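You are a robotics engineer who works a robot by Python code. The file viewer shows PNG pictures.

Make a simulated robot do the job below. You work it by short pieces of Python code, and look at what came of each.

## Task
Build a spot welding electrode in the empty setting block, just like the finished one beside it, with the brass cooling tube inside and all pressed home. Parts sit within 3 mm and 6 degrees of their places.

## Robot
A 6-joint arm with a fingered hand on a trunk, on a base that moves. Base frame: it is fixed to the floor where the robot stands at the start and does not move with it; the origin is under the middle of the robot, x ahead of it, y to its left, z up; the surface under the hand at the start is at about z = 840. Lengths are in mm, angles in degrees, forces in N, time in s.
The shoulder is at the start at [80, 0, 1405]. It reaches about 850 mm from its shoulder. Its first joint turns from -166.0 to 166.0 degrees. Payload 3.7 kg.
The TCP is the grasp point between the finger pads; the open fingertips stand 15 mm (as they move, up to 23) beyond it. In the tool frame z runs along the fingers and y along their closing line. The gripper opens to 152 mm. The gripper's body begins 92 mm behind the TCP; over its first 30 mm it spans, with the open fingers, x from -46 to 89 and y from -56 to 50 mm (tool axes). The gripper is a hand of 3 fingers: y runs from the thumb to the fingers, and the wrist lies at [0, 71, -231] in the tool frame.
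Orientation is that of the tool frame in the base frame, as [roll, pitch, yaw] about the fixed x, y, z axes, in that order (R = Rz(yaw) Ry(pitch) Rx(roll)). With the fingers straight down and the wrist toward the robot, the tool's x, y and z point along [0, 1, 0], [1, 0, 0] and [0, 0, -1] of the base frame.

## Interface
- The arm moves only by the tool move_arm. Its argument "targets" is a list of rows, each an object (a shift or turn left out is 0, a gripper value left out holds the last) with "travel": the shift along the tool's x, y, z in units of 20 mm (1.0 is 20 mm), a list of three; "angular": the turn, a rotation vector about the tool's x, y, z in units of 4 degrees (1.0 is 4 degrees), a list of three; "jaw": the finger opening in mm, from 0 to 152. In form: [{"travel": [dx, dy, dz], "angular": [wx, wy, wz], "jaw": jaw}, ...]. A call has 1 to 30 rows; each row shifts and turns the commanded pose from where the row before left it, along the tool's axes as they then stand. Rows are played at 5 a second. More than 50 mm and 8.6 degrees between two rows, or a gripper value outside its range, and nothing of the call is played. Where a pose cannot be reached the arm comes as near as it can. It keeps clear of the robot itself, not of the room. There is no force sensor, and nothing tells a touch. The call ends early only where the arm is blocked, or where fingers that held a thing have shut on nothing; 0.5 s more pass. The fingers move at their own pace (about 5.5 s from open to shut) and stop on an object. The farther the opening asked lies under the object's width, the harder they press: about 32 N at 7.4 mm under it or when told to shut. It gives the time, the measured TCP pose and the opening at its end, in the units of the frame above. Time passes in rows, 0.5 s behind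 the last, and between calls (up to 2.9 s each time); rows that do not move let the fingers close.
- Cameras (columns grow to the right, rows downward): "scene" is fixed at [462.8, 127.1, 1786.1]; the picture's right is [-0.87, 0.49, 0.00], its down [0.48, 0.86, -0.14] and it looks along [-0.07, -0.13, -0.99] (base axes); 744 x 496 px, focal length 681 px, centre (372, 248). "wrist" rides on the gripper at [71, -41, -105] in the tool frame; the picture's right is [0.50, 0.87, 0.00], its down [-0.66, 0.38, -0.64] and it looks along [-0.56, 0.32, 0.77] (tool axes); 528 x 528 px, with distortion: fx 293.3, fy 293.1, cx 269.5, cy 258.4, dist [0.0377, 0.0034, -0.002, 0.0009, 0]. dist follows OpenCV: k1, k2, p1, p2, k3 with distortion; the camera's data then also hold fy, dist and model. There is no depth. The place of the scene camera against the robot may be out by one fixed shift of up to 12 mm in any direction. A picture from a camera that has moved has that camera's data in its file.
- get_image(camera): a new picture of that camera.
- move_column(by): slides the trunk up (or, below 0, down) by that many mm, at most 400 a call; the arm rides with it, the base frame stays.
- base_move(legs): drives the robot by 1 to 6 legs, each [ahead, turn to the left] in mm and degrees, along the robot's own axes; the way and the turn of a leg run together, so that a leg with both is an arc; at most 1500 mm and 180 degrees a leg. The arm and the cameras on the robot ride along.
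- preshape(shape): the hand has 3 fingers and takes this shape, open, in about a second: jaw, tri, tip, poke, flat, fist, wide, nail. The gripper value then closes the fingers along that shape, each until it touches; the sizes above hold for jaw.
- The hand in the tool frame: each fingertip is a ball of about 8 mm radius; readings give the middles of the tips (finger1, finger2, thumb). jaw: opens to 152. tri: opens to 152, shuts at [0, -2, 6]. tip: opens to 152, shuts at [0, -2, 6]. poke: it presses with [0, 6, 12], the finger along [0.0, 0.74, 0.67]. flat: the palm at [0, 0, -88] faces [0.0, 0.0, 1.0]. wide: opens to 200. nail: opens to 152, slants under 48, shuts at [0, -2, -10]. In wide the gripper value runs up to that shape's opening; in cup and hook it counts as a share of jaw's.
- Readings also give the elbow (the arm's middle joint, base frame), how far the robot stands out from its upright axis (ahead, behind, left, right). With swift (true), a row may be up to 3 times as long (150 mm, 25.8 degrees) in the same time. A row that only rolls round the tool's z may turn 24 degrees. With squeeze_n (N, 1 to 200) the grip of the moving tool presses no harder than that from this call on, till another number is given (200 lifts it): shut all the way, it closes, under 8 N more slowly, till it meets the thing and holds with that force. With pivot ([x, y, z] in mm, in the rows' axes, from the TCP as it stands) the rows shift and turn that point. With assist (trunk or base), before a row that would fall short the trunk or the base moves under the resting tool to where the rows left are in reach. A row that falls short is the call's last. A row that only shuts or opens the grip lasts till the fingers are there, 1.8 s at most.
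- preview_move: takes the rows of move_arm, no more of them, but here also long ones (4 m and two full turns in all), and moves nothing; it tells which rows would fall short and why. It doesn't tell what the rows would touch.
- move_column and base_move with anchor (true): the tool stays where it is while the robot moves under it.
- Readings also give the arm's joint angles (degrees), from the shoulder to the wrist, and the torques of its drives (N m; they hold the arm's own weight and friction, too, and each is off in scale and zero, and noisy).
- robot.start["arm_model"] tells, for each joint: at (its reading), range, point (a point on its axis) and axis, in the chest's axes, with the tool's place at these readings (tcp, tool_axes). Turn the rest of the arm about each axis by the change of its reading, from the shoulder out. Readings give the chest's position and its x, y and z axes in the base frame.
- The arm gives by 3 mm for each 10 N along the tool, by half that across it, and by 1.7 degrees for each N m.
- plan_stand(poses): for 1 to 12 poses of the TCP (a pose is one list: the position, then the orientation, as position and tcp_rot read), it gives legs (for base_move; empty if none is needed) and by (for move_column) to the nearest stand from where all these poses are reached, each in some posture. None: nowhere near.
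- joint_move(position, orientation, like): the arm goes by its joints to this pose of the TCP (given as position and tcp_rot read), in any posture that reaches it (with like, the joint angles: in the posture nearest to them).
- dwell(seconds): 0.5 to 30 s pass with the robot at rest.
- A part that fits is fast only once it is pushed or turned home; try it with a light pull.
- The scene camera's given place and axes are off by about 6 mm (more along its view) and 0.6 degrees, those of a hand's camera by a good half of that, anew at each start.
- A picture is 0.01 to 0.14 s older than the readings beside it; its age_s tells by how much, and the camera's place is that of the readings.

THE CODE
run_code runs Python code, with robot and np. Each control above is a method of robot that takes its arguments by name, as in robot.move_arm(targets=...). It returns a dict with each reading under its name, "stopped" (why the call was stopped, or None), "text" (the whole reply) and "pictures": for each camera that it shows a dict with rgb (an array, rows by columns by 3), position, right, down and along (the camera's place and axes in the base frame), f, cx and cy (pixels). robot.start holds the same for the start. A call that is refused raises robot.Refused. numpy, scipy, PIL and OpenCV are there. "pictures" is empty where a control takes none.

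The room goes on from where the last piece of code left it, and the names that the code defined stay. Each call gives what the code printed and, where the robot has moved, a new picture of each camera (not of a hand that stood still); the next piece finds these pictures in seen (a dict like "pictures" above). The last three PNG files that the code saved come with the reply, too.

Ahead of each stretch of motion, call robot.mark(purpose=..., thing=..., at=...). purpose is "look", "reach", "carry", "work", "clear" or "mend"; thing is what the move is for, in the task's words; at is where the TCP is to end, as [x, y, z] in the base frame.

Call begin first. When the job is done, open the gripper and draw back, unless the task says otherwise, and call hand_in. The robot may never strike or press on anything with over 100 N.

Request:
begin()

```text
The code runs in /workdir/runs/start0.
t: 0.0
position: [472.5, 370.4, 1060.3]
tcp_rot: [-179.9, 0.1, 90.0]
gripper_width: 152.0
shape: jaw
fingertips: [[72.2, 42.3, 5.4], [-73.3, 41.8, 5.9], [0.7, -83.9, 4.7]]
joint angles: [-38.6, 78.1, 0.0, 2.3, 25.6, -111.7, 41.4]
joint torques: [-0.1, 17.11, 2.11, 2.61, 0.47, -0.84, -0.31]
elbow: [347.1, 211.7, 1367.3]
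trunk travel left (down, up): [-765.0, 75.0]
robot x, y, heading: [0.4, 0.4, -0.0]
stands out: [606.0, 268.0, 466.0, 304.0]
chest position: [-0.2, 0.2, 1405.2]
chest axes: [[1.0, 0.0, 0.0], [0.0, 1.0, -0.0001], [0.0, 0.0001, 1.0]]
at 0 s; pictures: scene, wrist
```

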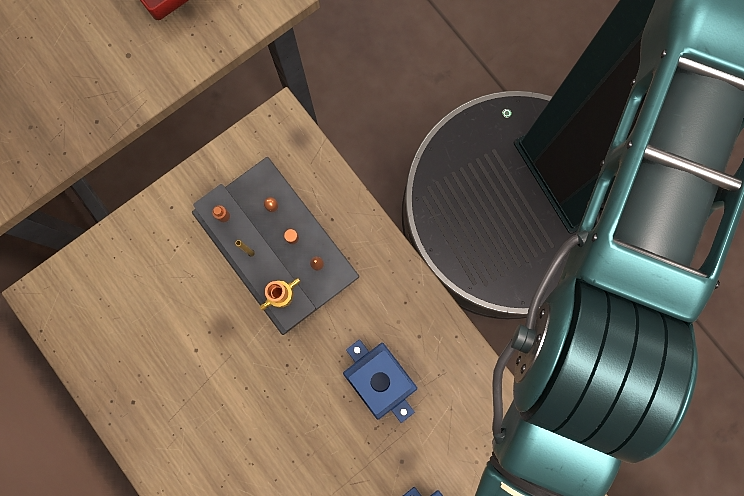

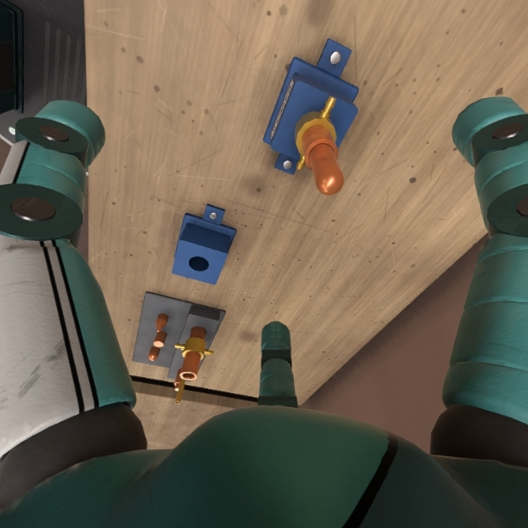

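```python
import cv2, json
from PIL import Image
S=robot.start
for k,v in S.items():
    if k not in('pictures','text'): print(k,v)
for c,p in S['pictures'].items():
    print(c,{k:v for k,v in p.items() if k!='rgb'})
def crop(p,box,s,name):
    im=Image.fromarray(p['rgb'] if isinstance(p,dict) else p).crop(box)
    im=im.resize((int(im.width*s),int(im.height*s)),Image.BICUBIC); im.save(name); return im
crop(S['pictures']['scene'],(180,140,380,350),5,'a.png')
crop(S['pictures']['wrist'],(110,190,260,420),5,'b.png')
crop(S['pictures']['wrist'],(240,20,390,210),6,'c.png')
```

```text
stopped None
t 0.0
position [472.5, 370.4, 1060.3]
tcp_rot [-179.9, 0.1, 90.0]
gripper_width 152.0
shape jaw
fingertips [[72.2, 42.3, 5.4], [-73.3, 41.8, 5.9], [0.7, -83.9, 4.7]]
joint angles [-38.6, 78.1, 0.0, 2.3, 25.6, -111.7, 41.4]
joint torques [-0.1, 17.11, 2.11, 2.61, 0.47, -0.84, -0.31]
elbow [347.1, 211.7, 1367.3]
trunk travel left (down, up) [-765.0, 75.0]
robot x, y, heading [0.4, 0.4, -0.0]
stands out [606.0, 268.0, 466.0, 304.0]
chest position [-0.2, 0.2, 1405.2]
chest axes [[1.0, 0.0, 0.0], [0.0, 1.0, -0.0001], [0.0, 0.0001, 1.0]]
arm_model {'at': [-38.6, 78.11, 0.0, 2.29, 25.56, -111.69, 41.44], 'range': [[-164.0, 164.0], [-66.0, 124.0], [0.0, 0.0], [2.0, 147.0], [-164.0, 164.0], [-115.0, 55.0], [-172.0, 172.0]], 'point': [[79.9, -0.2, 98.3], [79.9, -0.2, 0.1], [158.3, 62.3, -21.0], [346.6, 212.7, -35.9], [406.6, 260.5, -84.4], [543.7, 370.0, -114.1], [498.6, 369.9, -167.6]], 'axis': [[0.0, 0.0001, -1.0], [0.6238, -0.7815, -0.0001], [0.0, 0.0, 0.0], [0.6238, -0.7815, -0.0001], [0.7706, 0.6151, -0.1666], [0.5066, -0.7499, -0.4254], [-0.6441, -0.0012, -0.7649]], 'slides': [False, False, False, False, False, False, False], 'tcp': [472.6, 369.7, -344.5], 'tool_axes': [[-0.0004, 1.0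, -0.0012], [1.0, 0.0004, -0.0017], [-0.0017, -0.0012, -1.0]]}
scene {'position': array([ 462.8,  127.1, 1786.1]), 'right': array([-0.8731,  0.4876,  0.    ]), 'down': array([ 0.4825,  0.8639, -0.1442]), 'along': array([-0.0703, -0.1259, -0.9895]), 'f': 681.4, 'cx': 372.0, 'cy': 248.0, 'age_s': 0.013}
wrist {'position': array([ 430.1,  440.1, 1165.3]), 'right': array([ 0.8652,  0.5015, -0.0025]), 'down': array([ 0.3848, -0.6606,  0.6446]), 'along': array([ 0.3216, -0.5587, -0.7645]), 'f': 293.3, 'cx': 269.5, 'cy': 258.4, 'fy': 293.1, 'dist': array([ 0.0377,  0.0034, -0.002 ,  0.0009,  0.    ]), 'model': 'radial', 'age_s': 0.026}
at 0 s; pictures: a.png, b.png, c.png
```

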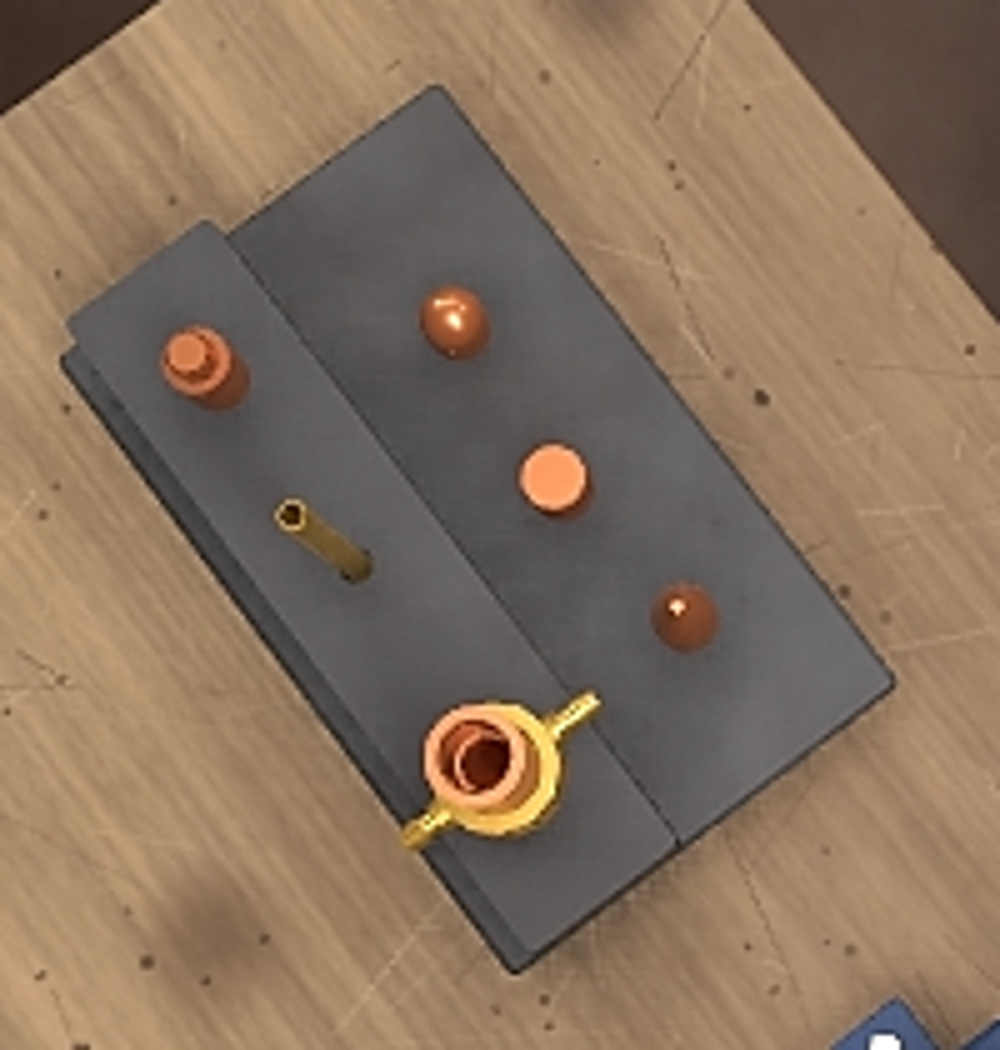

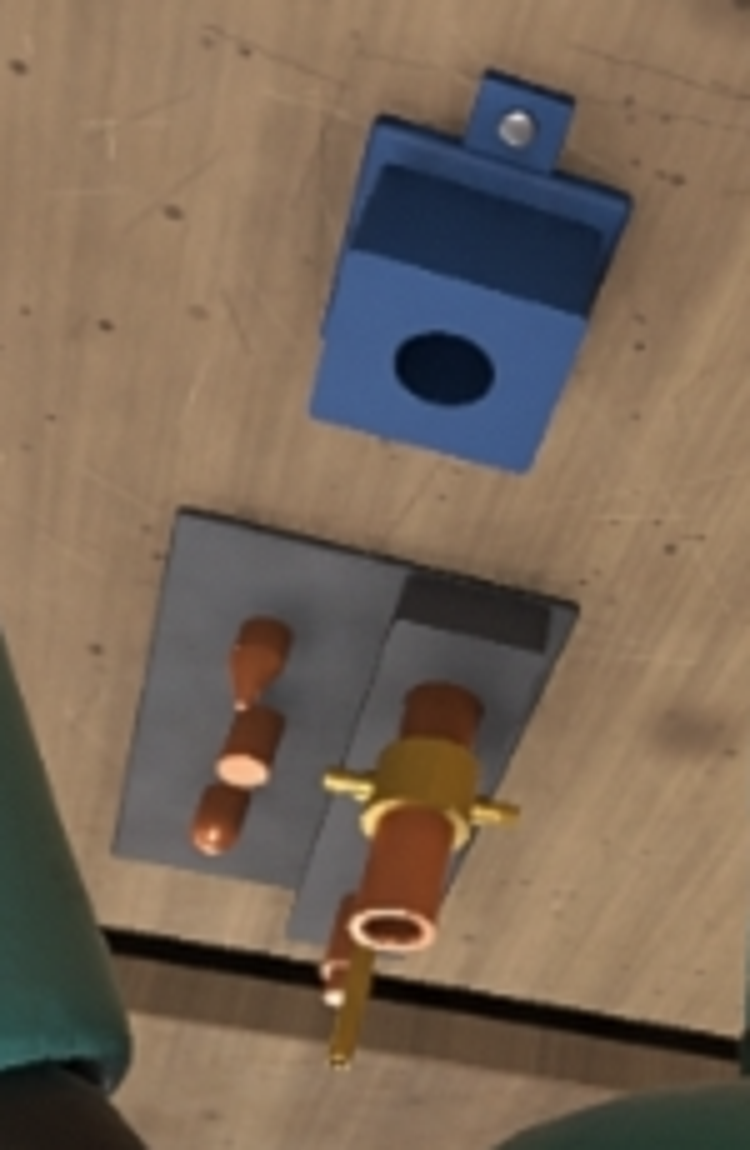

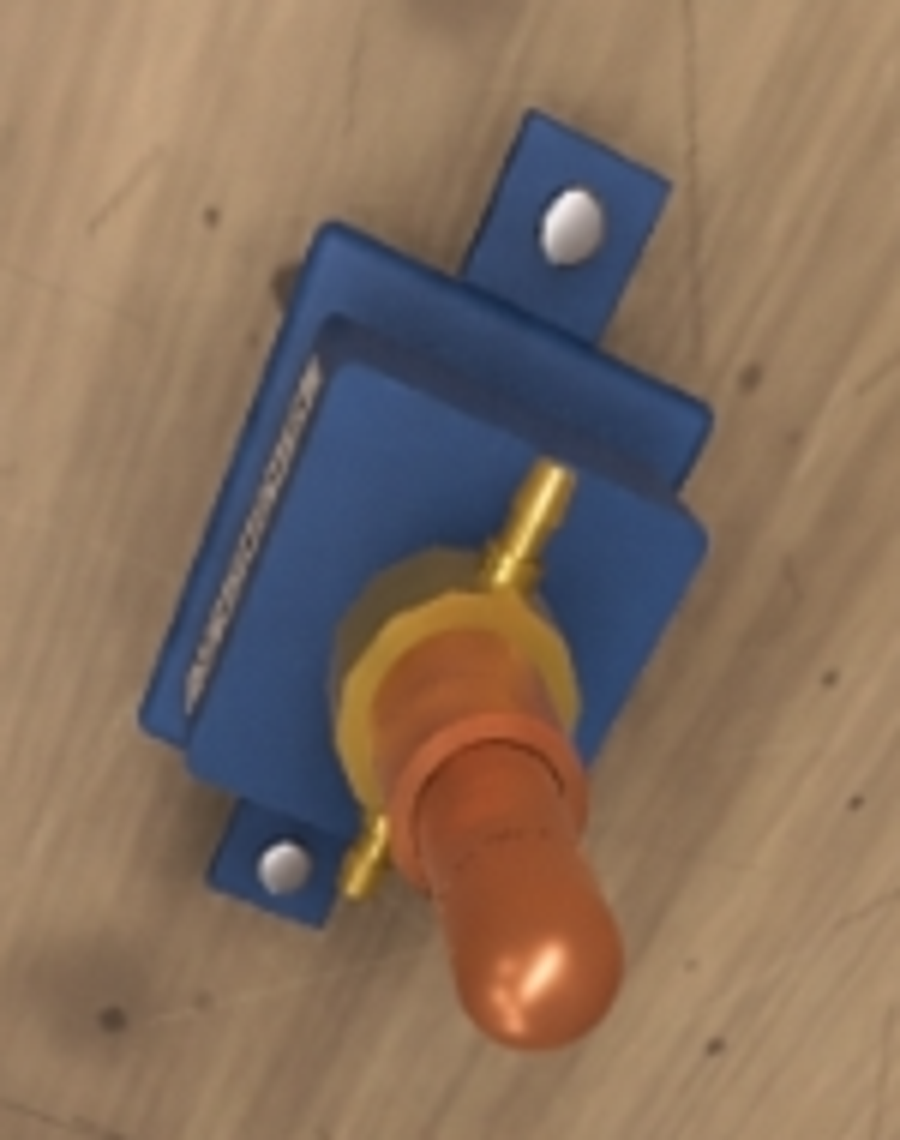

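```python
from scipy.spatial.transform import Rotation as Rot
from scipy.optimize import least_squares
def camR(p): return np.array([p['right'],p['down'],p['along']],float)
def Kd(p):
    K=np.array([[p['f'],0,p['cx']],[0,p.get('fy',p['f']),p['cy']],[0,0,1.]])
    return K,np.array(p.get('dist',np.zeros(5)),float)
def ray(p,uv):
    K,d=Kd(p)
    n=cv2.undistortPoints(np.array([[uv]],float),K,d)[0,0]
    v=camR(p).T@np.array([n[0],n[1],1.]); return np.array(p['position'],float),v/np.linalg.norm(v)
def proj(p,X):
    X=np.atleast_2d(np.array(X,float)); K,d=Kd(p)
    Xc=(X-p['position'])@camR(p).T
    return cv2.projectPoints(Xc,np.zeros(3),np.zeros(3),K,d)[0][:,0]
def onz(p,uv,z):
    o,v=ray(p,uv); return o+v*(z-o[2])/v[2]
def tri(obs):
    A=np.zeros((3,3));b=np.zeros(3);rs=[ray(p,uv) for p,uv in obs]
    for o,v in rs:
        M=np.eye(3)-np.outer(v,v);A+=M;b+=M@o
    X=np.linalg.solve(A,b)
    return X,[round(float(np.linalg.norm(np.cross(X-o,v))),2) for o,v in rs]
np.set_printoptions(precision=2,suppress=True,linewidth=160)
sc0=S['pictures']['scene'];w0=S['pictures']['wrist']
A=lambda x,y:(180+x/5,140+y/5); B=lambda x,y:(110+x/5,190+y/5); C=lambda x,y:(240+x/6,20+y/6)
pts={'holder top':(A(474,757),B(392,928)),'tube top':(A(291,515),B(341,1062)),'shank top':(A(186,352),B(334,998)),'flat cap':(A(553,478),B(243,770)),'point':(A(679,608),B(241,706)),
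'tray c1':(A(895,683),B(180,512)),'tray c2':(A(515,972),B(579,608)),'tray c3':(A(437,85),B(113,853)),'hole':((380,382),B(444,368)),'screw':((403.7,412),B(517,128))}
for k,(a,b) in pts.items(): print(k,*tri([(sc0,a),(w0,b)]))
crop(sc0,(330,330,460,496),6,'a.png')
```

```text
holder top [535.93   7.83 936.62] [0.87, 0.87]
tube top [547.21 -66.6  945.12] [1.4, 1.4]
shank top [ 555.08 -130.94  895.22] [0.22, 0.22]
flat cap [487.19 -60.8  857.94] [0.67, 0.67]
point [474.04 -10.79 866.41] [0.73, 0.73]
tray c1 [431.39  32.4  833.  ] [0.56, 0.56]
tray c2 [563.75  51.74 831.86] [1.66, 1.66]
tray c3 [ 462.85 -182.78  834.86] [0.75, 0.75]
hole [476.21 171.77 873.28] [0.56, 0.56]
screw [468.26 224.51 834.15] [0.62, 0.62]
at 0 s; pictures: a.png
```

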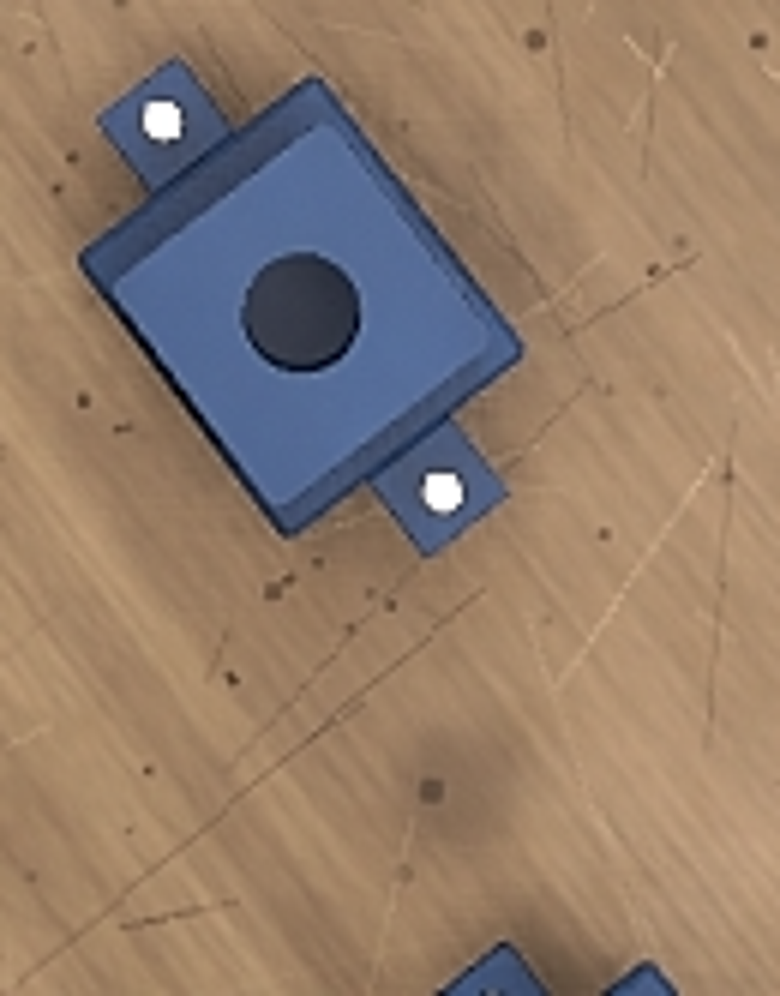

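```python
def ang(a,b): d=b-a; return np.degrees(np.arctan2(d[1],d[0]))
b1=tri([(sc0,A(406,838)),(w0,B(520,815))]);b2=tri([(sc0,A(597,700)),(w0,B(323,777))]);print(b1,b2,ang(b2[0],b1[0]))
D=lambda x,y:(330+x/6,330+y/6)
s1=onz(sc0,D(162,119),834);s2=onz(sc0,D(442,491),834);print('block screws',s1,s2,ang(s1,s2),np.linalg.norm(s1-s2))
m1=onz(w0,C(283,866),834);m2=onz(w0,C(573,227),834);print('model screws',m1,m2,ang(m1,m2),np.linalg.norm(m1-m2),(m1+m2)/2)
for z in(880,890,900,910):
    m1=onz(w0,C(355,890),z);m2=onz(w0,C(556,465),z);print('model barbs',m1,m2,ang(m1,m2),np.linalg.norm(m1-m2),(m1+m2)/2)
for z in(930,940,950): print('holder top',onz(w0,C(490,815),z))
for z in(960,970,980,990): print('dome c',onz(w0,C(538,965),z))
AM=S['arm_model']
def fk(q):
    R=np.eye(3);t=np.zeros(3)
    P=[]
    for i in range(7):
        ax=np.array(AM['axis'][i]);p=np.array(AM['point'][i]);P.append(R@p+t)
        if np.linalg.norm(ax)<.5: continue
        Ri=Rot.from_rotvec(ax/np.linalg.norm(ax)*np.radians(q[i]-AM['at'][i])).as_matrix()
        t=t+R@(p-Ri@p);R=R@Ri
    return R@np.array(AM['tcp'])+t,R@np.array(AM['tool_axes']).T,P
def RR(rpy): return Rot.from_euler('xyz',rpy,degrees=True).as_matrix()
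def Rdown(yaw): return RR([180,0,yaw])
lo=np.array(AM['range'])[:,0]-1e-3;hi=np.array(AM['range'])[:,1]+1e-3
def ik(p,R,q0,chest=np.array([0,0,1405.])):
    f=lambda q:np.r_[fk(q)[0]+chest-p,200*Rot.from_matrix(fk(q)[1]@R.T).as_rotvec()]
    r=least_squares(f,np.clip(q0,lo+1e-4,hi-1e-4),bounds=(lo,hi));return r.x,np.linalg.norm(r.fun)
for name,p in(('holder',[536,8,925]),('block',[476,172,990]),('cap',[495,-110,850])):
  for sgn in(-1,1):
    q=np.array(AM['at'])
    for k in range(0,9):
        yaw=90+sgn*30*k
        q,e=ik(np.array(p),Rdown(yaw),q);print(name,yaw,q.round(0),round(e,1))
```

```text
(array([567.03,  11.87, 890.3 ]), [2.52, 2.52]) (array([504.14,   4.04, 892.31]), [0.64, 0.64]) 7.100434896985528
block screws [482.6  120.01 834.  ] [467.57 224.22 834.  ] 98.20635767133892 105.2869983988991
model screws [515.67 331.53 834.  ] [500.61 438.13 834.  ] 98.04186042832781 107.65438679632935 [508.14 384.83 834.  ]
model barbs [516.44 349.17 880.  ] [506.25 415.53 880.  ] 98.7332073142741 67.13874196111631 [511.35 382.35 880.  ]
model barbs [513.42 352.35 890.  ] [503.58 416.39 890.  ] 98.73320731427404 64.7854737535762 [508.5  384.37 890.  ]
model barbs [510.39 355.54 900.  ] [500.91 417.25 900.  ] 98.73320731427401 62.43220554603627 [505.65 386.39 900.  ]
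model barbs [507.36 358.73 910.  ] [498.24 418.11 910.  ] 98.73320731427404 60.07893733849623 [502.8  388.42 910.  ]
holder top [511.18 382.74 930.  ]
holder top [507.74 385.18 940.  ]
holder top [504.29 387.62 950.  ]
dome c [517.28 377.98 960.  ]
dome c [513.03 381.01 970.  ]
dome c [508.79 384.03 980.  ]
dome c [504.54 387.06 990.  ]
holder 90 [  -1.   64.    0.    3.    1. -109.    1.] 13.7
holder 60 [   3.   64.    0.    2.   18. -106.   26.] 18.7
holder 30 [  6.  63.   0.   2.  31. -98.  49.] 32.6
holder 0 [  8.  62.   0.   2.  40. -86.  71.] 53.0
holder -30 [  8.  62.   0.   2.  42. -72.  96.] 76.1
holder -60 [  5.  62.   0.   2.  31. -55. 129.] 96.0
holder -90 [  1.  62.   0.   2.   7. -47. 172.] 105.2
holder -120 [ 10.  60.   0.   2.  20. -43. 172.] 142.4
holder -150 [ 17.  54.   0.   2.  38. -34. 172.] 200.9
holder 90 [  -1.   64.    0.    3.    1. -109.    1.] 13.7
holder 120 [  -5.   64.    0.    2.  -16. -106.  -24.] 18.1
holder 150 [ -8.  63.   0.   2. -31. -99. -47.] 31.4
holder 180 [-10.  62.   0.   2. -40. -87. -70.] 51.4
holder 210 [-11.  62.   0.   2. -43. -73. -94.] 74.5
holder 240 [  -8.   62.    0.    2.  -33.  -56. -126.] 94.9
holder 270 [  -3.   62.    0.    2.   -7.  -47. -172.] 104.5
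holder 300 [ -11.   60.    0.    2.  -19.  -43. -172.] 138.8
holder 330 [ -18.   55.    0.    2.  -36.  -35. -172.] 196.9
block 90 [ -21.   68.    0.    2.   14. -115.   23.] 50.2
block 60 [ -17.   68.    0.    2.   29. -111.   48.] 59.1
block 30 [ -14.   68.    0.    2.   39. -100.   71.] 78.5
block 0 [-13.  67.   0.   2.  41. -86.  96.] 101.6
block -30 [-16.  68.   0.   2.  33. -71. 126.] 123.2
block -60 [-22.  69.   0.   2.   7. -61. 169.] 135.0
block -90 [-15.  67.   0.   2.  15. -59. 172.] 160.0
block -120 [ -6.  64.   0.   2.  27. -54. 172.] 216.3
block -150 [  2.  55.   0.   2.  47. -43. 172.] 279.0
block 90 [ -21.   68.    0.    2.   14. -115.   23.] 50.2
block 120 [ -24.   68.    0.    2.   -4. -115.   -7.] 51.5
block 150 [ -28.   68.    0.    2.  -21. -115.  -34.] 51.4
block 180 [ -32.   68.    0.    2.  -34. -107.  -58.] 66.7
block 210 [-33.  68.   0.   2. -41. -95. -82.] 88.3
block 240 [ -33.   68.    0.    2.  -39.  -80. -108.] 111.6
block 270 [ -29.   68.    0.    2.  -24.  -66. -143.] 130.0
block 300 [ -28.   68.    0.    2.   -9.  -60. -172.] 140.1
block 330 [ -36.   66.    0.    2.  -20.  -57. -172.] 182.2
cap 90 [  13.   53.    0.    9.   -8. -103.  -12.] 8.0
cap 60 [  17.   54.    0.    7.    9. -102.   12.] 7.8
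cap 30 [ 21.  55.   0.   4.  24. -95.  33.] 15.9
cap 0 [ 24.  55.   0.   2.  37. -85.  53.] 31.7
cap -30 [ 25.  54.   0.   2.  45. -72.  74.] 52.9
cap -60 [ 24.  53.   0.   2.  45. -55. 100.] 75.0
cap -90 [ 19.  53.   0.   2.  24. -38. 145.] 90.9
cap -120 [ 21.  52.   0.   2.  14. -33. 172.] 104.4
cap -150 [ 28.  48.   0.   2.  32. -25. 172.] 149.1
cap 90 [  13.   53.    0.    9.   -8. -103.  -12.] 8.0
cap 120 [  9.  53.   0.   7. -24. -97. -34.] 16.5
cap 150 [  6.  54.   0.   3. -36. -85. -54.] 31.6
cap 180 [  4.  54.   0.   2. -45. -72. -74.] 52.6
cap 210 [  5.  53.   0.   2. -45. -56. -99.] 74.8
cap 240 [  11.   53.    0.    2.  -25.  -38. -144.] 90.7
cap 270 [   9.   52.    0.    2.  -14.  -33. -172.] 104.0
cap 300 [   1.   48.    0.    2.  -31.  -25. -172.] 148.5
cap 330 [  19.   51.    0.    2. -139.   55.  -98.] 77.0
at 0 s; pictures: none, as the robot has not moved
```

```python
for name,p in(('holder',[536,8,925]),('holderup',[536,8,1000]),('block',[476,172,930]),('blockup',[476,172,1060]),('shank',[555,-131,885]),('cap',[495,-110,850])):
  for sgn in(-1,1):
    q=np.array([0,80,0,60,0,-100,0.])
    for k in range(0,7):
        yaw=90+sgn*30*k
        q,e=ik(np.array(p),Rdown(yaw),q);print(name,yaw,q.round(0),round(e,1))
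```

```text
holder 90 [  -1.   62.    0.    5.    1. -111.    1.] 14.5
holder 60 [   3.   63.    0.    2.   18. -106.   26.] 18.9
holder 30 [  6.  63.   0.   2.  31. -98.  49.] 32.6
holder 0 [  8.  62.   0.   2.  40. -86.  71.] 53.0
holder -30 [  8.  62.   0.   2.  42. -72.  96.] 76.1
holder -60 [  5.  62.   0.   2.  31. -55. 129.] 96.0
holder -90 [  1.  62.   0.   2.   7. -47. 172.] 105.2
holder 90 [  -1.   62.    0.    5.    1. -111.    1.] 14.5
holder 120 [  -5.   63.    0.    2.  -16. -107.  -24.] 18.2
holder 150 [ -8.  63.   0.   2. -31. -99. -47.] 31.4
holder 180 [-10.  62.   0.   2. -40. -87. -70.] 51.4
holder 210 [-11.  62.   0.   2. -43. -73. -94.] 74.5
holder 240 [  -8.   62.    0.    2.  -33.  -56. -126.] 94.9
holder 270 [  -3.   62.    0.    2.   -7.  -47. -172.] 104.5
holderup 90 [  -1.   70.    0.    2.    1. -115.    1.] 38.7
holderup 60 [   3.   70.    0.    2.   19. -115.   29.] 37.3
holderup 30 [   6.   70.    0.    2.   32. -108.   54.] 51.1
holderup 0 [  8.  69.   0.   2.  40. -96.  78.] 72.0
holderup -30 [  8.  69.   0.   2.  40. -81. 103.] 95.4
holderup -60 [  5.  70.   0.   2.  27. -67. 136.] 115.1
holderup -90 [  2.  70.   0.   2.   7. -59. 172.] 124.4
holderup 90 [  -1.   70.    0.    2.    1. -115.    1.] 38.7
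holderup 120 [  -5.   70.    0.    2.  -17. -115.  -27.] 37.0
holderup 150 [  -8.   70.    0.    2.  -32. -109.  -53.] 49.9
holderup 180 [-10.  69.   0.   2. -40. -97. -76.] 70.4
holderup 210 [ -10.   69.    0.    2.  -40.  -82. -101.] 93.8
holderup 240 [  -7.   70.    0.    2.  -29.  -67. -133.] 114.0
holderup 270 [  -3.   70.    0.    2.   -7.  -60. -172.] 123.5
block 90 [ -20.   63.    0.    2.   13. -110.   20.] 31.9
block 60 [ -16.   63.    0.    2.   28. -103.   44.] 43.7
block 30 [-14.  62.   0.   2.  39. -93.  66.] 62.6
block 0 [-13.  61.   0.   2.  43. -79.  90.] 85.6
block -30 [-15.  62.   0.   2.  36. -63. 120.] 107.3
block -60 [-22.  62.   0.   2.   9. -51. 167.] 119.4
block -90 [-14.  61.   0.   2.  16. -48. 172.] 143.1
block 90 [ -20.   63.    0.    2.   13. -110.   20.] 31.9
block 120 [ -24.   63.    0.    2.   -4. -112.   -6.] 29.2
block 150 [ -28.   63.    0.    2.  -20. -108.  -30.] 36.0
block 180 [-32.  62.   0.   2. -33. -99. -54.] 51.2
block 210 [-34.  62.   0.   2. -41. -87. -76.] 72.3
block 240 [ -33.   61.    0.    2.  -41.  -72. -101.] 95.5
block 270 [ -29.   62.    0.    2.  -27.  -56. -138.] 114.3
blockup 90 [ -22.   73.    0.    2.   15. -115.   28.] 87.2
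blockup 60 [ -18.   74.    0.    2.   31. -115.   55.] 76.3
blockup 30 [ -14.   75.    0.    2.   40. -108.   77.] 92.3
blockup 0 [-14.  75.   0.   2.  40. -94. 102.] 115.5
blockup -30 [-16.  75.   0.   2.  30. -80. 132.] 136.6
blockup -60 [-22.  76.   0.   2.   6. -71. 170.] 147.8
blockup -90 [-15.  75.   0.   2.  13. -70. 172.] 174.5
blockup 90 [ -22.   73.    0.    2.   15. -115.   28.] 87.2
blockup 120 [ -24.   73.    0.    2.   -4. -115.   -8.] 93.5
blockup 150 [ -27.   74.    0.    2.  -23. -115.  -41.] 80.6
blockup 180 [ -31.   75.    0.    2.  -36. -115.  -64.] 80.5
blockup 210 [ -33.   75.    0.    2.  -41. -102.  -88.] 102.2
blockup 240 [ -32.   75.    0.    2.  -37.  -88. -114.] 125.3
blockup 270 [ -29.   76.    0.    2.  -21.  -75. -147.] 143.1
shank 90 [  13.   56.    0.   15.   -9. -106.  -13.] 15.8
shank 60 [  17.   57.    0.   14.    9. -106.   12.] 15.9
shank 30 [  21.   56.    0.   14.   25. -100.   37.] 6.7
shank 0 [ 23.  45.  -0.  37.  37. -98.  67.] 1.8
shank -30 [ 24.  33.  -0.  59.  40. -88.  97.] 0.0
shank -60 [ 22.  26.  -0.  72.  32. -73. 126.] 0.0
shank -90 [ 18.  22.  -0.  78.  13. -63. 160.] 0.0
shank 90 [  13.   56.    0.   15.   -9. -106.  -13.] 15.8
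shank 120 [  10.   56.    0.   14.  -25. -100.  -38.] 6.4
shank 150 [  8.  44.   0.  38. -37. -98. -68.] 1.7
shank 180 [  7.  33.   0.  60. -40. -87. -97.] 0.0
shank 210 [   9.   26.    0.   72.  -32.  -73. -126.] 0.0
shank 240 [  13.   22.    0.   78.  -12.  -62. -161.] 0.0
shank 270 [   9.   21.    0.   78.  -11.  -58. -172.] 66.1
cap 90 [  13.   44.    0.   30.   -9. -114.  -13.] 4.4
cap 60 [  17.   43.    0.   31.    9. -114.   14.] 3.7
cap 30 [  21.   37.    0.   44.   26. -112.   43.] 3.9
cap 0 [  24.   28.    0.   61.   37. -104.   71.] 0.0
cap -30 [ 24.  21.   0.  73.  40. -89.  97.] 0.0
cap -60 [ 22.  14.   0.  83.  32. -73. 125.] 0.0
cap -90 [ 18.  11.   0.  88.  13. -61. 160.] 0.0
cap 90 [  13.   44.    0.   30.   -9. -114.  -13.] 4.4
cap 120 [   9.   37.    0.   43.  -26. -112.  -42.] 4.3
cap 150 [   6.   28.    0.   61.  -37. -104.  -71.] 0.0
cap 180 [  5.  21.   0.  73. -40. -89. -97.] 0.0
cap 210 [   7.   14.    0.   83.  -32.  -73. -124.] 0.0
cap 240 [  12.   11.    0.   88.  -13.  -61. -159.] 0.0
cap 270 [   7.    9.    0.   88.  -12.  -55. -172.] 60.3
at 0 s; pictures: none, as the robot has not moved
```

```python
idx=[0,1,3,4,5,6]
def ik(p,R,q0,cz=1405.):
    chest=np.array([0,0,cz])
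    def full(x):
        q=np.zeros(7);q[idx]=x;return q
    def f(x):
        a,b,_=fk(full(x));return np.r_[a+chest-p,200*Rot.from_matrix(b@R.T).as_rotvec()]
    r=least_squares(f,np.clip(np.array(q0)[idx],lo[idx]+1e-2,hi[idx]-1e-2),bounds=(lo[idx],hi[idx]));return full(r.x),np.linalg.norm(r.fun)
for name,p in(('holder',[536,8,925]),('holderup',[536,8,1000]),('block',[476,172,930]),('blockup',[476,172,1060]),('shank',[555,-131,885]),('cap',[495,-110,850])):
  for sgn in(-1,1):
    q=np.array([0,30,0,60,0,-100,0.])
    for k in range(0,7):
        yaw=90+sgn*30*k
        q,e=ik(np.array(p),Rdown(yaw),np.r_[q[0],30,0,70,q[4:]]);print(name,yaw,q.round(0),round(e,1))
```

```text
holder 90 [  -1.   64.    0.    2.    1. -109.    1.] 13.6
holder 60 [   3.   56.    0.   19.   19. -115.   29.] 20.3
holder 30 [   6.   39.    0.   56.   36. -115.   65.] 15.9
holder 0 [   8.   29.    0.   75.   41. -106.   93.] 0.0
holder -30 [  7.  23.   0.  86.  36. -91. 119.] 0.0
holder -60 [  4.  18.   0.  93.  22. -78. 148.] 0.0
holder -90 [  2.  16.   0.  96.   7. -72. 172.] 25.2
holder 90 [  -1.   64.    0.    2.    1. -109.    1.] 13.6
holder 120 [  -5.   57.    0.   18.  -17. -115.  -27.] 19.7
holder 150 [  -8.   40.    0.   52.  -35. -115.  -63.] 18.2
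holder 180 [ -10.   30.    0.   74.  -41. -107.  -92.] 0.0
holder 210 [  -9.   23.    0.   85.  -37.  -92. -117.] 0.0
holder 240 [  -6.   18.    0.   93.  -23.  -78. -146.] 0.0
holder 270 [  -4.   16.    0.   96.   -6.  -72. -172.] 18.8
holderup 90 [  -1.   70.    0.    2.    1. -115.    1.] 38.7
holderup 60 [   3.   70.    0.    2.   19. -115.   29.] 37.3
holderup 30 [   6.   63.    0.   18.   34. -115.   60.] 52.8
holderup 0 [   8.   32.    0.   86.   45. -115.  104.] 5.0
holderup -30 [   7.   27.    0.   96.   37. -102.  128.] 0.0
holderup -60 [  4.  23.   0. 104.  21. -91. 153.] 0.0
holderup -90 [  1.  21.   0. 106.   5. -87. 172.] 30.1
holderup 90 [  -1.   70.    0.    2.    1. -115.    1.] 38.7
holderup 120 [  -5.   70.    0.    2.  -17. -115.  -27.] 37.0
holderup 150 [  -8.   64.    0.   15.  -33. -115.  -57.] 51.8
holderup 180 [ -10.   32.    0.   85.  -45. -115. -102.] 9.1
holderup 210 [  -9.   27.    0.   96.  -38. -103. -126.] 0.0
holderup 240 [  -6.   23.    0.  103.  -22.  -92. -151.] 0.0
holderup 270 [  -3.   21.    0.  106.   -5.  -87. -172.] 23.6
block 90 [ -20.   63.    0.    2.   13. -110.   20.] 31.9
block 60 [ -17.   47.    0.   36.   32. -115.   55.] 42.0
block 30 [ -14.   27.    0.   80.   42. -113.   90.] 0.0
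block 0 [-14.  21.   0.  91.  39. -98. 115.] 0.0
block -30 [-17.  15.   0.  99.  26. -83. 141.] 0.0
block -60 [-22.  13.   0. 102.   6. -76. 172.] 2.1
block -90 [-14.   9.   0. 103.  11. -70. 172.] 95.0
block 90 [ -20.   63.    0.    2.   13. -110.   20.] 31.9
block 120 [ -24.   63.    0.    2.   -4. -112.   -6.] 29.2
block 150 [ -28.   57.    0.   15.  -21. -115.  -33.] 37.8
block 180 [ -31.   30.    0.   72.  -39. -115.  -75.] 24.7
block 210 [ -33.   24.    0.   85.  -42. -106. -101.] 0.0
block 240 [ -32.   18.    0.   95.  -35.  -91. -126.] 0.0
block 270 [ -28.   14.    0.  101.  -18.  -79. -154.] 0.0
blockup 90 [ -21.   17.    0.  103.   27. -115.   44.] 171.0
blockup 60 [ -16.   26.    0.   97.   48. -115.   84.] 119.7
blockup 30 [ -14.   29.    0.   99.   52. -115.  109.] 57.9
blockup 0 [ -14.   30.    0.  106.   44. -115.  131.] 3.8
blockup -30 [ -17.   26.    0.  114.   27. -106.  153.] 0.0
blockup -60 [ -22.   24.    0.  117.    6. -101.  172.] 11.5
blockup -90 [ -26.   26.    0.  118.  -13. -105.  172.] 96.5
blockup 90 [ -21.   17.    0.  103.   27. -115.   44.] 171.0
blockup 120 [ -24.   73.    0.    2.   -4. -115.   -8.] 93.5
blockup 150 [ -27.   74.    0.    2.  -23. -115.  -41.] 80.6
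blockup 180 [ -32.   28.    0.   97.  -51. -115.  -96.] 92.8
blockup 210 [ -34.   29.    0.  102.  -50. -115. -119.] 32.8
blockup 240 [ -32.   28.    0.  110.  -37. -111. -140.] 0.0
blockup 270 [ -28.   25.    0.  116.  -18. -104. -162.] 0.0
shank 90 [  13.   57.    0.   14.   -9. -106.  -13.] 15.8
shank 60 [  17.   57.    0.   13.    9. -106.   12.] 15.9
shank 30 [  21.   56.    0.   13.   24. -100.   37.] 6.7
shank 0 [ 23.  44.   0.  40.  37. -99.  68.] 0.0
shank -30 [ 24.  33.   0.  59.  40. -88.  97.] 0.0
shank -60 [ 22.  26.   0.  72.  32. -73. 126.] 0.0
shank -90 [ 18.  22.   0.  78.  13. -63. 160.] 0.0
shank 90 [  13.   57.    0.   14.   -9. -106.  -13.] 15.8
shank 120 [  10.   56.    0.   14.  -25. -100.  -38.] 6.4
shank 150 [  8.  43.   0.  40. -37. -99. -69.] 0.0
shank 180 [  7.  33.   0.  60. -40. -87. -97.] 0.0
shank 210 [   9.   26.    0.   72.  -32.  -73. -126.] 0.0
shank 240 [  13.   22.    0.   78.  -12.  -62. -161.] 0.0
shank 270 [   9.   21.    0.   78.  -11.  -58. -172.] 66.1
cap 90 [  13.   43.    0.   33.   -9. -115.  -14.] 2.8
cap 60 [  17.   43.    0.   33.    9. -115.   14.] 2.9
cap 30 [  21.   35.    0.   48.   26. -114.   43.] 0.0
cap 0 [  24.   28.    0.   61.   37. -104.   71.] 0.0
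cap -30 [ 24.  21.   0.  73.  40. -89.  97.] 0.0
cap -60 [ 22.  14.   0.  83.  32. -73. 125.] 0.0
cap -90 [ 18.  11.   0.  88.  13. -61. 160.] 0.0
cap 90 [  13.   43.    0.   33.   -9. -115.  -14.] 2.8
cap 120 [   9.   36.    0.   47.  -26. -114.  -43.] 0.0
cap 150 [   6.   28.    0.   61.  -37. -104.  -71.] 0.0
cap 180 [  5.  21.   0.  73. -40. -89. -97.] 0.0
cap 210 [   7.   14.    0.   83.  -32.  -73. -124.] 0.0
cap 240 [  12.   11.    0.   88.  -13.  -61. -159.] 0.0
cap 270 [   7.    9.    0.   88.  -12.  -55. -172.] 60.3
at 0 s; pictures: none, as the robot has not moved
```

```python
for cz in(1405,1475):
  for name,p,yaw in(('mid',[490,230,1040],150),('mid',[490,230,1040],200),('holder',[536,8,920],185),('holderup',[536,8,985],185),('blockup',[476,172,985],276),('block',[476,172,905],276),('tube',[547,-67,930],240),('tubeup',[547,-67,1050],240),('tubeblock',[476,172,1055],240),('shank',[555,-131,880],240),('cap',[495,-110,850],240)):
        q,e=ik(np.array(p),Rdown(yaw),[0,30,0,70,-30,-90,-100],cz);print(cz,name,yaw,q.round(0),round(e,1),'elbow',(fk(q)[2][3]+[0,0,cz]).round(0))
def rows_to(p0,R0,wps,step=30,astep=6,jaw=None):
    """wps: list of (p,R[,jaw]) ; returns rows, and end pose"""
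    rows=[];p=np.array(p0,float);R=R0.copy()
    for w in wps:
        p1=np.array(w[0],float);R1=w[1];j=w[2] if len(w)>2 else jaw;st=w[3] if len(w)>3 else step
        rv=Rot.from_matrix(R.T@R1).as_rotvec()
        n=max(1,int(np.ceil(np.linalg.norm(p1-p)/st-1e-6)),int(np.ceil(np.degrees(np.linalg.norm(rv))/astep-1e-6)))
        dp=(p1-p)/n
        for i in range(n):
            r={'travel':[float(x) for x in R.T@dp/20],'angular':[float(x) for x in np.degrees(rv/n)/4]}
            if j is not None:r['jaw']=float(j)
            rows.append(r);p=p+dp;R=R@Rot.from_rotvec(rv/n).as_matrix()
    return rows,p,R
rows,_,_=rows_to(S['position'],RR(S['tcp_rot']),[([536,8,985],Rdown(185))])
print(robot.preview_move(targets=rows)['text'])
print(robot.plan_stand(poses=[[536,8,920,180,0,185],[536,8,985,180,0,185],[476,172,985,180,0,-84],[476,172,905,180,0,-84],[476,172,1055,180,0,-120],[495,-110,850,180,0,-120]])['text'])
```

```text
1405 mid 150 [ -32.   74.    0.    2.  -19. -115.  -32.] 42.9 elbow [ 365.  181. 1344.]
1405 mid 200 [ -38.   38.    0.   81.  -47. -115. -100.] 38.8 elbow [ 267.  144. 1156.]
1405 holder 185 [ -10.   29.    0.   75.  -41. -104.  -95.] 0.0 elbow [ 271.   33. 1122.]
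1405 holderup 185 [ -10.   31.    0.   85.  -44. -113. -104.] 0.0 elbow [ 283.   35. 1131.]
1405 blockup 276 [ -27.   17.    0.  109.  -13.  -88. -163.] 0.0 elbow [ 199.   60. 1089.]
1405 block 276 [ -27.   12.    0.   98.  -14.  -72. -159.] 0.0 elbow [ 176.   48. 1079.]
1405 tube 240 [   4.   20.    0.   91.  -17.  -75. -155.] 0.0 elbow [ 230.  -12. 1097.]
1405 tubeup 240 [   4.   29.    0.  105.  -16.  -97. -162.] 0.0 elbow [ 275.  -15. 1123.]
1405 tubeblock 240 [ -32.   28.    0.  109.  -37. -110. -140.] 0.0 elbow [ 241.  100. 1119.]
1405 shank 240 [  13.   22.    0.   77.  -12.  -61. -161.] 0.0 elbow [ 237.  -36. 1102.]
1405 cap 240 [  12.   11.    0.   88.  -13.  -61. -159.] 0.0 elbow [ 176.  -20. 1076.]
1475 mid 150 [ -33.   68.    0.    2.  -18. -111.  -27.] 21.7 elbow [ 356.  181. 1381.]
1475 mid 200 [ -38.   36.    0.   73.  -43. -115.  -89.] 2.5 elbow [ 261.  139. 1218.]
1475 holder 185 [-10.  29.   0.  59. -40. -92. -85.] 0.0 elbow [ 273.   34. 1194.]
1475 holderup 185 [ -10.   29.    0.   74.  -41. -103.  -95.] 0.0 elbow [ 271.   33. 1192.]
1475 blockup 276 [ -27.   13.    0.   99.  -14.  -74. -160.] 0.0 elbow [ 178.   49. 1150.]
1475 block 276 [ -27.   11.    0.   84.  -16.  -58. -155.] 0.0 elbow [ 170.   46. 1147.]
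1475 tube 240 [   4.   19.    0.   78.  -18.  -61. -151.] 0.0 elbow [ 223.  -11. 1163.]
1475 tubeup 240 [   4.   23.    0.   98.  -16.  -84. -158.] 0.0 elbow [ 245.  -13. 1174.]
1475 tubeblock 240 [ -32.   21.    0.  102.  -35. -100. -132.] 0.0 elbow [ 213.   82. 1170.]
1475 shank 240 [  13.   24.    0.   59.  -15.  -45. -156.] 0.0 elbow [ 245.  -38. 1177.]
1475 cap 240 [  12.   12.    0.   70.  -16.  -45. -154.] 0.0 elbow [ 184.  -22. 1149.]
would fall short: row 1, 2, 3, 4, 5, 6, 7, 8, 9, 10, 11, 12, 13, 14, 15, 16 (row 1: joint 3, 5 at its end (1 is at the shoulder); short by 12.0 mm and 3.0 degrees; another posture of the arm reaches the last pose; with assist the robot looks for a place from which the rows are in reach)
fingertips at the last pose, as now bent (base frame): [[460.0, 43.0, 979.0], [605.0, 56.0, 979.0], [544.0, -76.0, 979.0]]
legs: []
by: 0.0
at 0 s; pictures: scene, wrist
```

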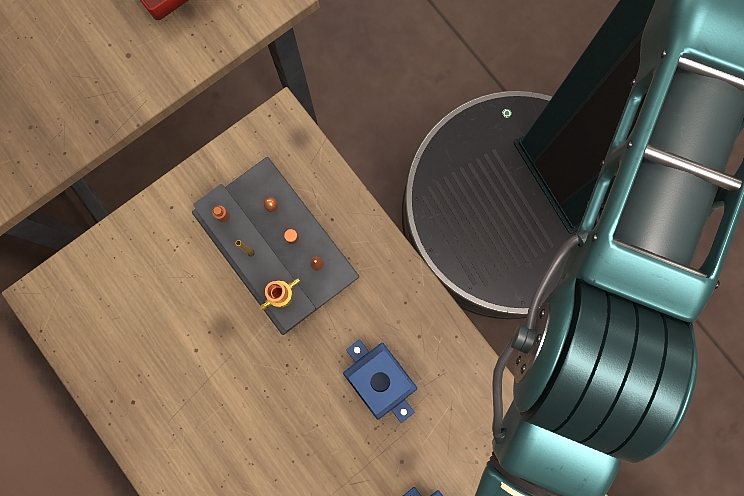

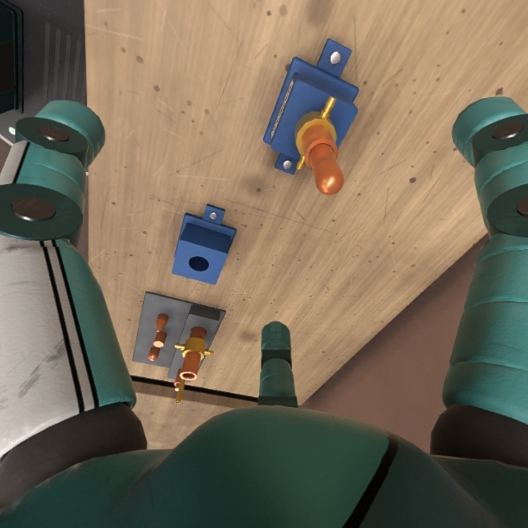

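```python
q0=np.array(AM['at'])
tips=np.array([[73,42,6],[-73,42,6],[0,-84,6.]])
def camat(p,R):
    c=dict(w0);R0=RR(S['tcp_rot']);M=R@R0.T
    c['position']=np.array(p)+M@(w0['position']-np.array(S['position']))
    for k in('right','down','along'):c[k]=M@w0[k]
    return c
for cz,p,yaw in((1405,[520,190,1020],205),(1465,[520,190,1030],195),(1465,[520,150,1020],190),(1405,[536,8,985],186)):
    q1,e=ik(np.array(p),Rdown(yaw),[0,30,0,70,-30,-90,-100],cz);print(cz,p,yaw,q1.round(0),round(e,1))
    for s in np.linspace(0,1,11):
        a,R,_=fk(q0+(q1-q0)*s);a=a+[0,0,cz];T=a+tips@R.T
        print('  ',a.round(0),'tilt',np.degrees(np.arccos(-R[2,2])).round(0),'lowest tip',T[np.argmin(T[:,2])].round(0),'d model',np.linalg.norm(T-[508,385,985],axis=1).min().round(0))
    c=camat(p,Rdown(yaw));print(proj(c,[[508,385,990],[508,385,873],[476,172,873],[536,8,936]]))
```

```text
1405 [520, 190, 1020] 205 [ -32.   37.    0.   81.  -45. -115. -105.] 2.8
   [ 473.  370. 1060.] tilt 0.0 lowest tip [ 515.  443. 1054.] d model 90.0
   [ 504.  375. 1047.] tilt 8.0 lowest tip [ 423.  358. 1031.] d model 99.0
   [ 529.  376. 1038.] tilt 15.0 lowest tip [ 455.  344. 1012.] d model 72.0
   [ 546.  373. 1031.] tilt 20.0 lowest tip [484. 327. 998.] d model 64.0
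   [ 557.  365. 1026.] tilt 23.0 lowest tip [509. 307. 988.] d model 78.0
   [ 562.  351. 1021.] tilt 23.0 lowest tip [530. 283. 983.] d model 58.0
   [ 562.  330. 1017.] tilt 22.0 lowest tip [547. 255. 981.] d model 37.0
   [ 558.  303. 1014.] tilt 19.0 lowest tip [558. 224. 983.] d model 51.0
   [ 550.  270. 1013.] tilt 14.0 lowest tip [564. 190. 990.] d model 94.0
   [ 538.  232. 1014.] tilt 7.0 lowest tip [564. 153. 999.] d model 130.0
   [ 522.  190. 1019.] tilt 0.0 lowest tip [ 438.  197. 1012.] d model 143.0
[[ 413.85  366.16]
 [ 375.39  272.96]
 [ 307.36   80.94]
 [-104.02 -284.64]]
1465 [520, 190, 1030] 195 [ -32.   37.    0.   70.  -42. -114.  -89.] 0.0
   [ 473.  370. 1120.] tilt 0.0 lowest tip [ 515.  443. 1114.] d model 142.0
   [ 500.  370. 1103.] tilt 7.0 lowest tip [ 419.  355. 1088.] d model 138.0
   [ 522.  367. 1088.] tilt 13.0 lowest tip [ 446.  338. 1065.] d model 112.0
   [ 538.  361. 1076.] tilt 17.0 lowest tip [ 471.  318. 1047.] d model 98.0
   [ 548.  351. 1065.] tilt 19.0 lowest tip [ 493.  296. 1032.] d model 102.0
   [ 554.  336. 1055.] tilt 20.0 lowest tip [ 512.  271. 1021.] d model 82.0
   [ 555.  316. 1046.] tilt 18.0 lowest tip [ 527.  243. 1014.] d model 65.0
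   [ 551.  291. 1038.] tilt 16.0 lowest tip [ 537.  213. 1011.] d model 68.0
   [ 544.  261. 1033.] tilt 12.0 lowest tip [ 543.  180. 1011.] d model 97.0
   [ 534.  227. 1030.] tilt 6.0 lowest tip [ 545.  145. 1016.] d model 140.0
code7:13: RuntimeWarning: invalid value encountered in arccos
  print('  ',a.round(0),'tilt',np.degrees(np.arccos(-R[2,2])).round(0),'lowest tip',T[np.argmin(T[:,2])].round(0),'d model',np.linalg.norm(T-[508,385,985],axis=1).min().round(0))
   [ 520.  190. 1030.] tilt nan lowest tip [ 542.  109. 1024.] d model 158.0
[[ 448.58  340.35]
 [ 399.79  251.91]
 [ 296.81   72.31]
 [ -81.97 -141.13]]
1465 [520, 150, 1020] 190 [ -27.   34.    0.   74.  -43. -115.  -89.] 0.0
   [ 473.  370. 1120.] tilt 0.0 lowest tip [ 515.  443. 1114.] d model 142.0
   [ 503.  366. 1101.] tilt 7.0 lowest tip [ 421.  352. 1086.] d model 135.0
   [ 527.  360. 1085.] tilt 12.0 lowest tip [ 451.  331. 1062.] d model 110.0
   [ 544.  349. 1071.] tilt 16.0 lowest tip [ 477.  308. 1042.] d model 101.0
   [ 556.  334. 1059.] tilt 19.0 lowest tip [ 499.  281. 1026.] d model 94.0
   [ 562.  315. 1048.] tilt 19.0 lowest tip [ 518.  252. 1014.] d model 73.0
   [ 563.  290. 1038.] tilt 18.0 lowest tip [ 532.  219. 1006.] d model 63.0
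   [ 559.  261. 1030.] tilt 16.0 lowest tip [ 541.  184. 1002.] d model 78.0
   [ 551.  228. 1023.] tilt 12.0 lowest tip [ 544.  147. 1002.] d model 116.0
   [ 538.  190. 1020.] tilt 6.0 lowest tip [ 542.  107. 1006.] d model 165.0
   [ 520.  150. 1020.] tilt nan lowest tip [ 535.   67. 1014.] d model 199.0
[[500.7  360.48]
 [436.76 265.94]
 [329.83 111.58]
 [ 21.62   2.97]]
1405 [536, 8, 985] 186 [ -10.   31.    0.   85.  -44. -112. -105.] 0.0
   [ 473.  370. 1060.] tilt 0.0 lowest tip [ 515.  443. 1054.] d model 90.0
   [ 517.  358. 1042.] tilt 9.0 lowest tip [ 436.  345. 1026.] d model 90.0
   [ 554.  341. 1028.] tilt 15.0 lowest tip [ 479.  315. 1003.] d model 78.0
   [ 582.  317. 1018.] tilt 20.0 lowest tip [515. 279. 984.] d model 87.0
   [ 601.  288. 1008.] tilt 23.0 lowest tip [546. 238. 970.] d model 84.0
   [ 612.  252. 1000.] tilt 24.0 lowest tip [568. 192. 960.] d model 93.0
   [613. 211. 992.] tilt 22.0 lowest tip [582. 142. 955.] d model 120.0
   [607. 164. 986.] tilt 19.0 lowest tip [588.  89. 954.] d model 165.0
   [592. 114. 982.] tilt 14.0 lowest tip [583.  34. 958.] d model 220.0
   [568.  61. 981.] tilt 8.0 lowest tip [569. -22. 966.] d model 282.0
   [536.   8. 985.] tilt nan lowest tip [545. -76. 979.] d model 341.0
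[[669.22 443.12]
 [553.29 323.77]
 [473.54 209.38]
 [272.96 194.73]]
at 0 s; pictures: none, as the robot has not moved
```

```python
LOG=[{'name':'start','pos':np.array(S['position']),'rot':np.array(S['tcp_rot']),'w':w0,'s':sc0,'r':S}]
def rec(name,r,show=True):
    w=r['pictures'].get('wrist') if r.get('pictures') else None
    s=r['pictures'].get('scene') if r.get('pictures') else None
    w=robot.get_image(camera='wrist');rr=w;w=w['pictures']['wrist']
    src=rr if 'position' in rr else r
    LOG.append({'name':name,'pos':np.array(src['position']),'rot':np.array(src['tcp_rot']),'w':w,'s':s,'r':r,'rr':rr})
    if show: print(len(LOG)-1,name,'t',r['t'],'stop',r['stopped'],r['position'],r['tcp_rot'],'| later',src['position'],src['tcp_rot'],'w',r['gripper_width'],r['fingertips'],'\n q',r['joint angles'],'tq',r['joint torques'],'chest',r['chest position'])
    return LOG[-1]
p=[505,200,1030];yaw=203
q1,e=ik(np.array(p),Rdown(yaw),[0,30,0,70,-30,-90,-100],1470);print(q1,e)
print(proj(camat(p,Rdown(yaw)),[[508,385,990],[508,385,873],[476,172,873]]))
dm=[]
for s in np.linspace(0,1,21):
    a,R,_=fk(q0+(q1-q0)*s);T=a+[0,0,1470]+tips@R.T;dm.append(np.linalg.norm(T-[508,385,985],axis=1).min())
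print(min(dm))
if e<0.5 and min(dm)>50:
    robot.mark(purpose='reach',thing='electrode holder',at=[536,8,920])
    r=robot.move_column(by=65);rec('up',r)
    r=robot.joint_move(position=p,orientation=[180,0,yaw-360],like=[float(x) for x in q1]);rec('mid',r)
```

```text
[ -33.73   33.9     0.     75.57  -42.79 -111.6   -94.95] 2.7826840099247403e-13
[[395.8  353.34]
 [362.86 265.16]
 [280.6   78.72]]
66.13540217194274
1 up t 1.3 stop None [472.4, 370.2, 1124.2] [-179.9, 0.1, 90.0] | later [472.4, 370.2, 1124.2] [-179.9, 0.1, 90.0] w 152.0 [[72.2, 42.3, 5.4], [-73.3, 41.8, 5.9], [0.7, -83.9, 4.7]] 
 q [-38.6, 77.8, 0.0, 2.6, 25.6, -111.7, 41.5] tq [0.02, 18.08, 2.16, 2.04, 0.48, -0.78, -0.33] chest [-0.9, 0.7, 1468.7]
2 mid t 4.6 stop None [505.8, 199.6, 1029.5] [180.0, 0.0, -157.0] | later [505.8, 199.6, 1029.5] [180.0, 0.0, -157.0] w 152.0 [[72.2, 42.3, 5.4], [-73.3, 41.8, 5.9], [0.7, -83.9, 4.7]] 
 q [-33.6, 33.9, 0.0, 75.7, -42.7, -111.6, -95.1] tq [-0.69, 13.46, 2.16, 2.52, -0.45, -0.42, -0.31] chest [-1.0, 0.5, 1468.5]
at 5 s; pictures: scene, wrist
```

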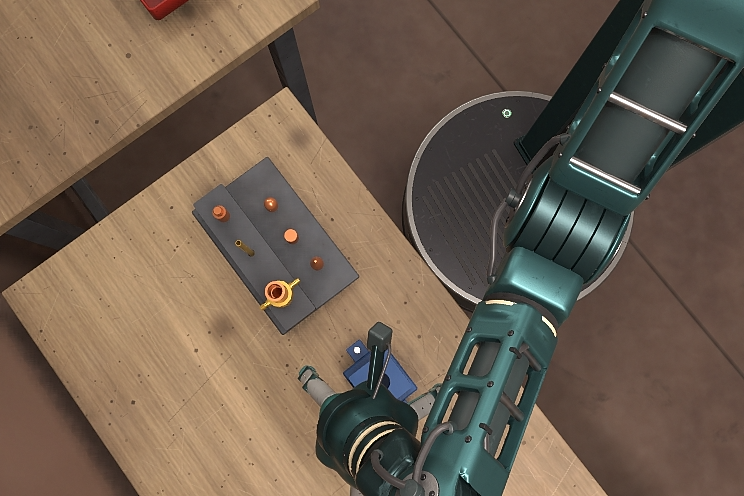

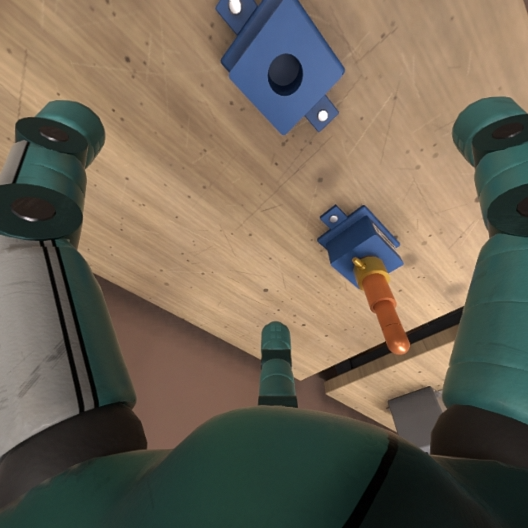

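```python
for L in LOG:
    R=RR(L['rot']);print(L['name'],R.T@(L['w']['position']-L['pos']),Rot.from_matrix(camR(L['w'])@R).as_euler('xyz',degrees=True))
def avg_img(n=6,cam='wrist'):
    ps=[robot.get_image(camera=cam)['pictures'][cam] for i in range(n)]
    return np.mean([p['rgb'].astype(float) for p in ps],0).round().astype(np.uint8),ps
im,ps=avg_img(3);print([p['position'] for p in ps],np.abs(ps[0]['rgb'].astype(float)-ps[1]['rgb']).mean())
crop(im,(305,195,425,365),7,'a.png');crop(im,(205,0,355,145),7,'b.png');crop(LOG[1]['w'],(120,20,380,400),3,'c.png')
```

```text
start [  69.52  -42.58 -105.05] [ 22.89  33.87 -52.84]
up [  71.12  -42.08 -104.65] [ 22.83  33.9  -53.02]
mid [  72.58  -40.46 -105.6 ] [ 22.83  33.8  -53.15]
[array([ 454.8,  134. , 1135.1]), array([ 454.8,  134. , 1135.1]), array([ 454.8,  134. , 1135.1])] 1.7282699150596879
at 5 s; pictures: a.png, b.png, c.png
```

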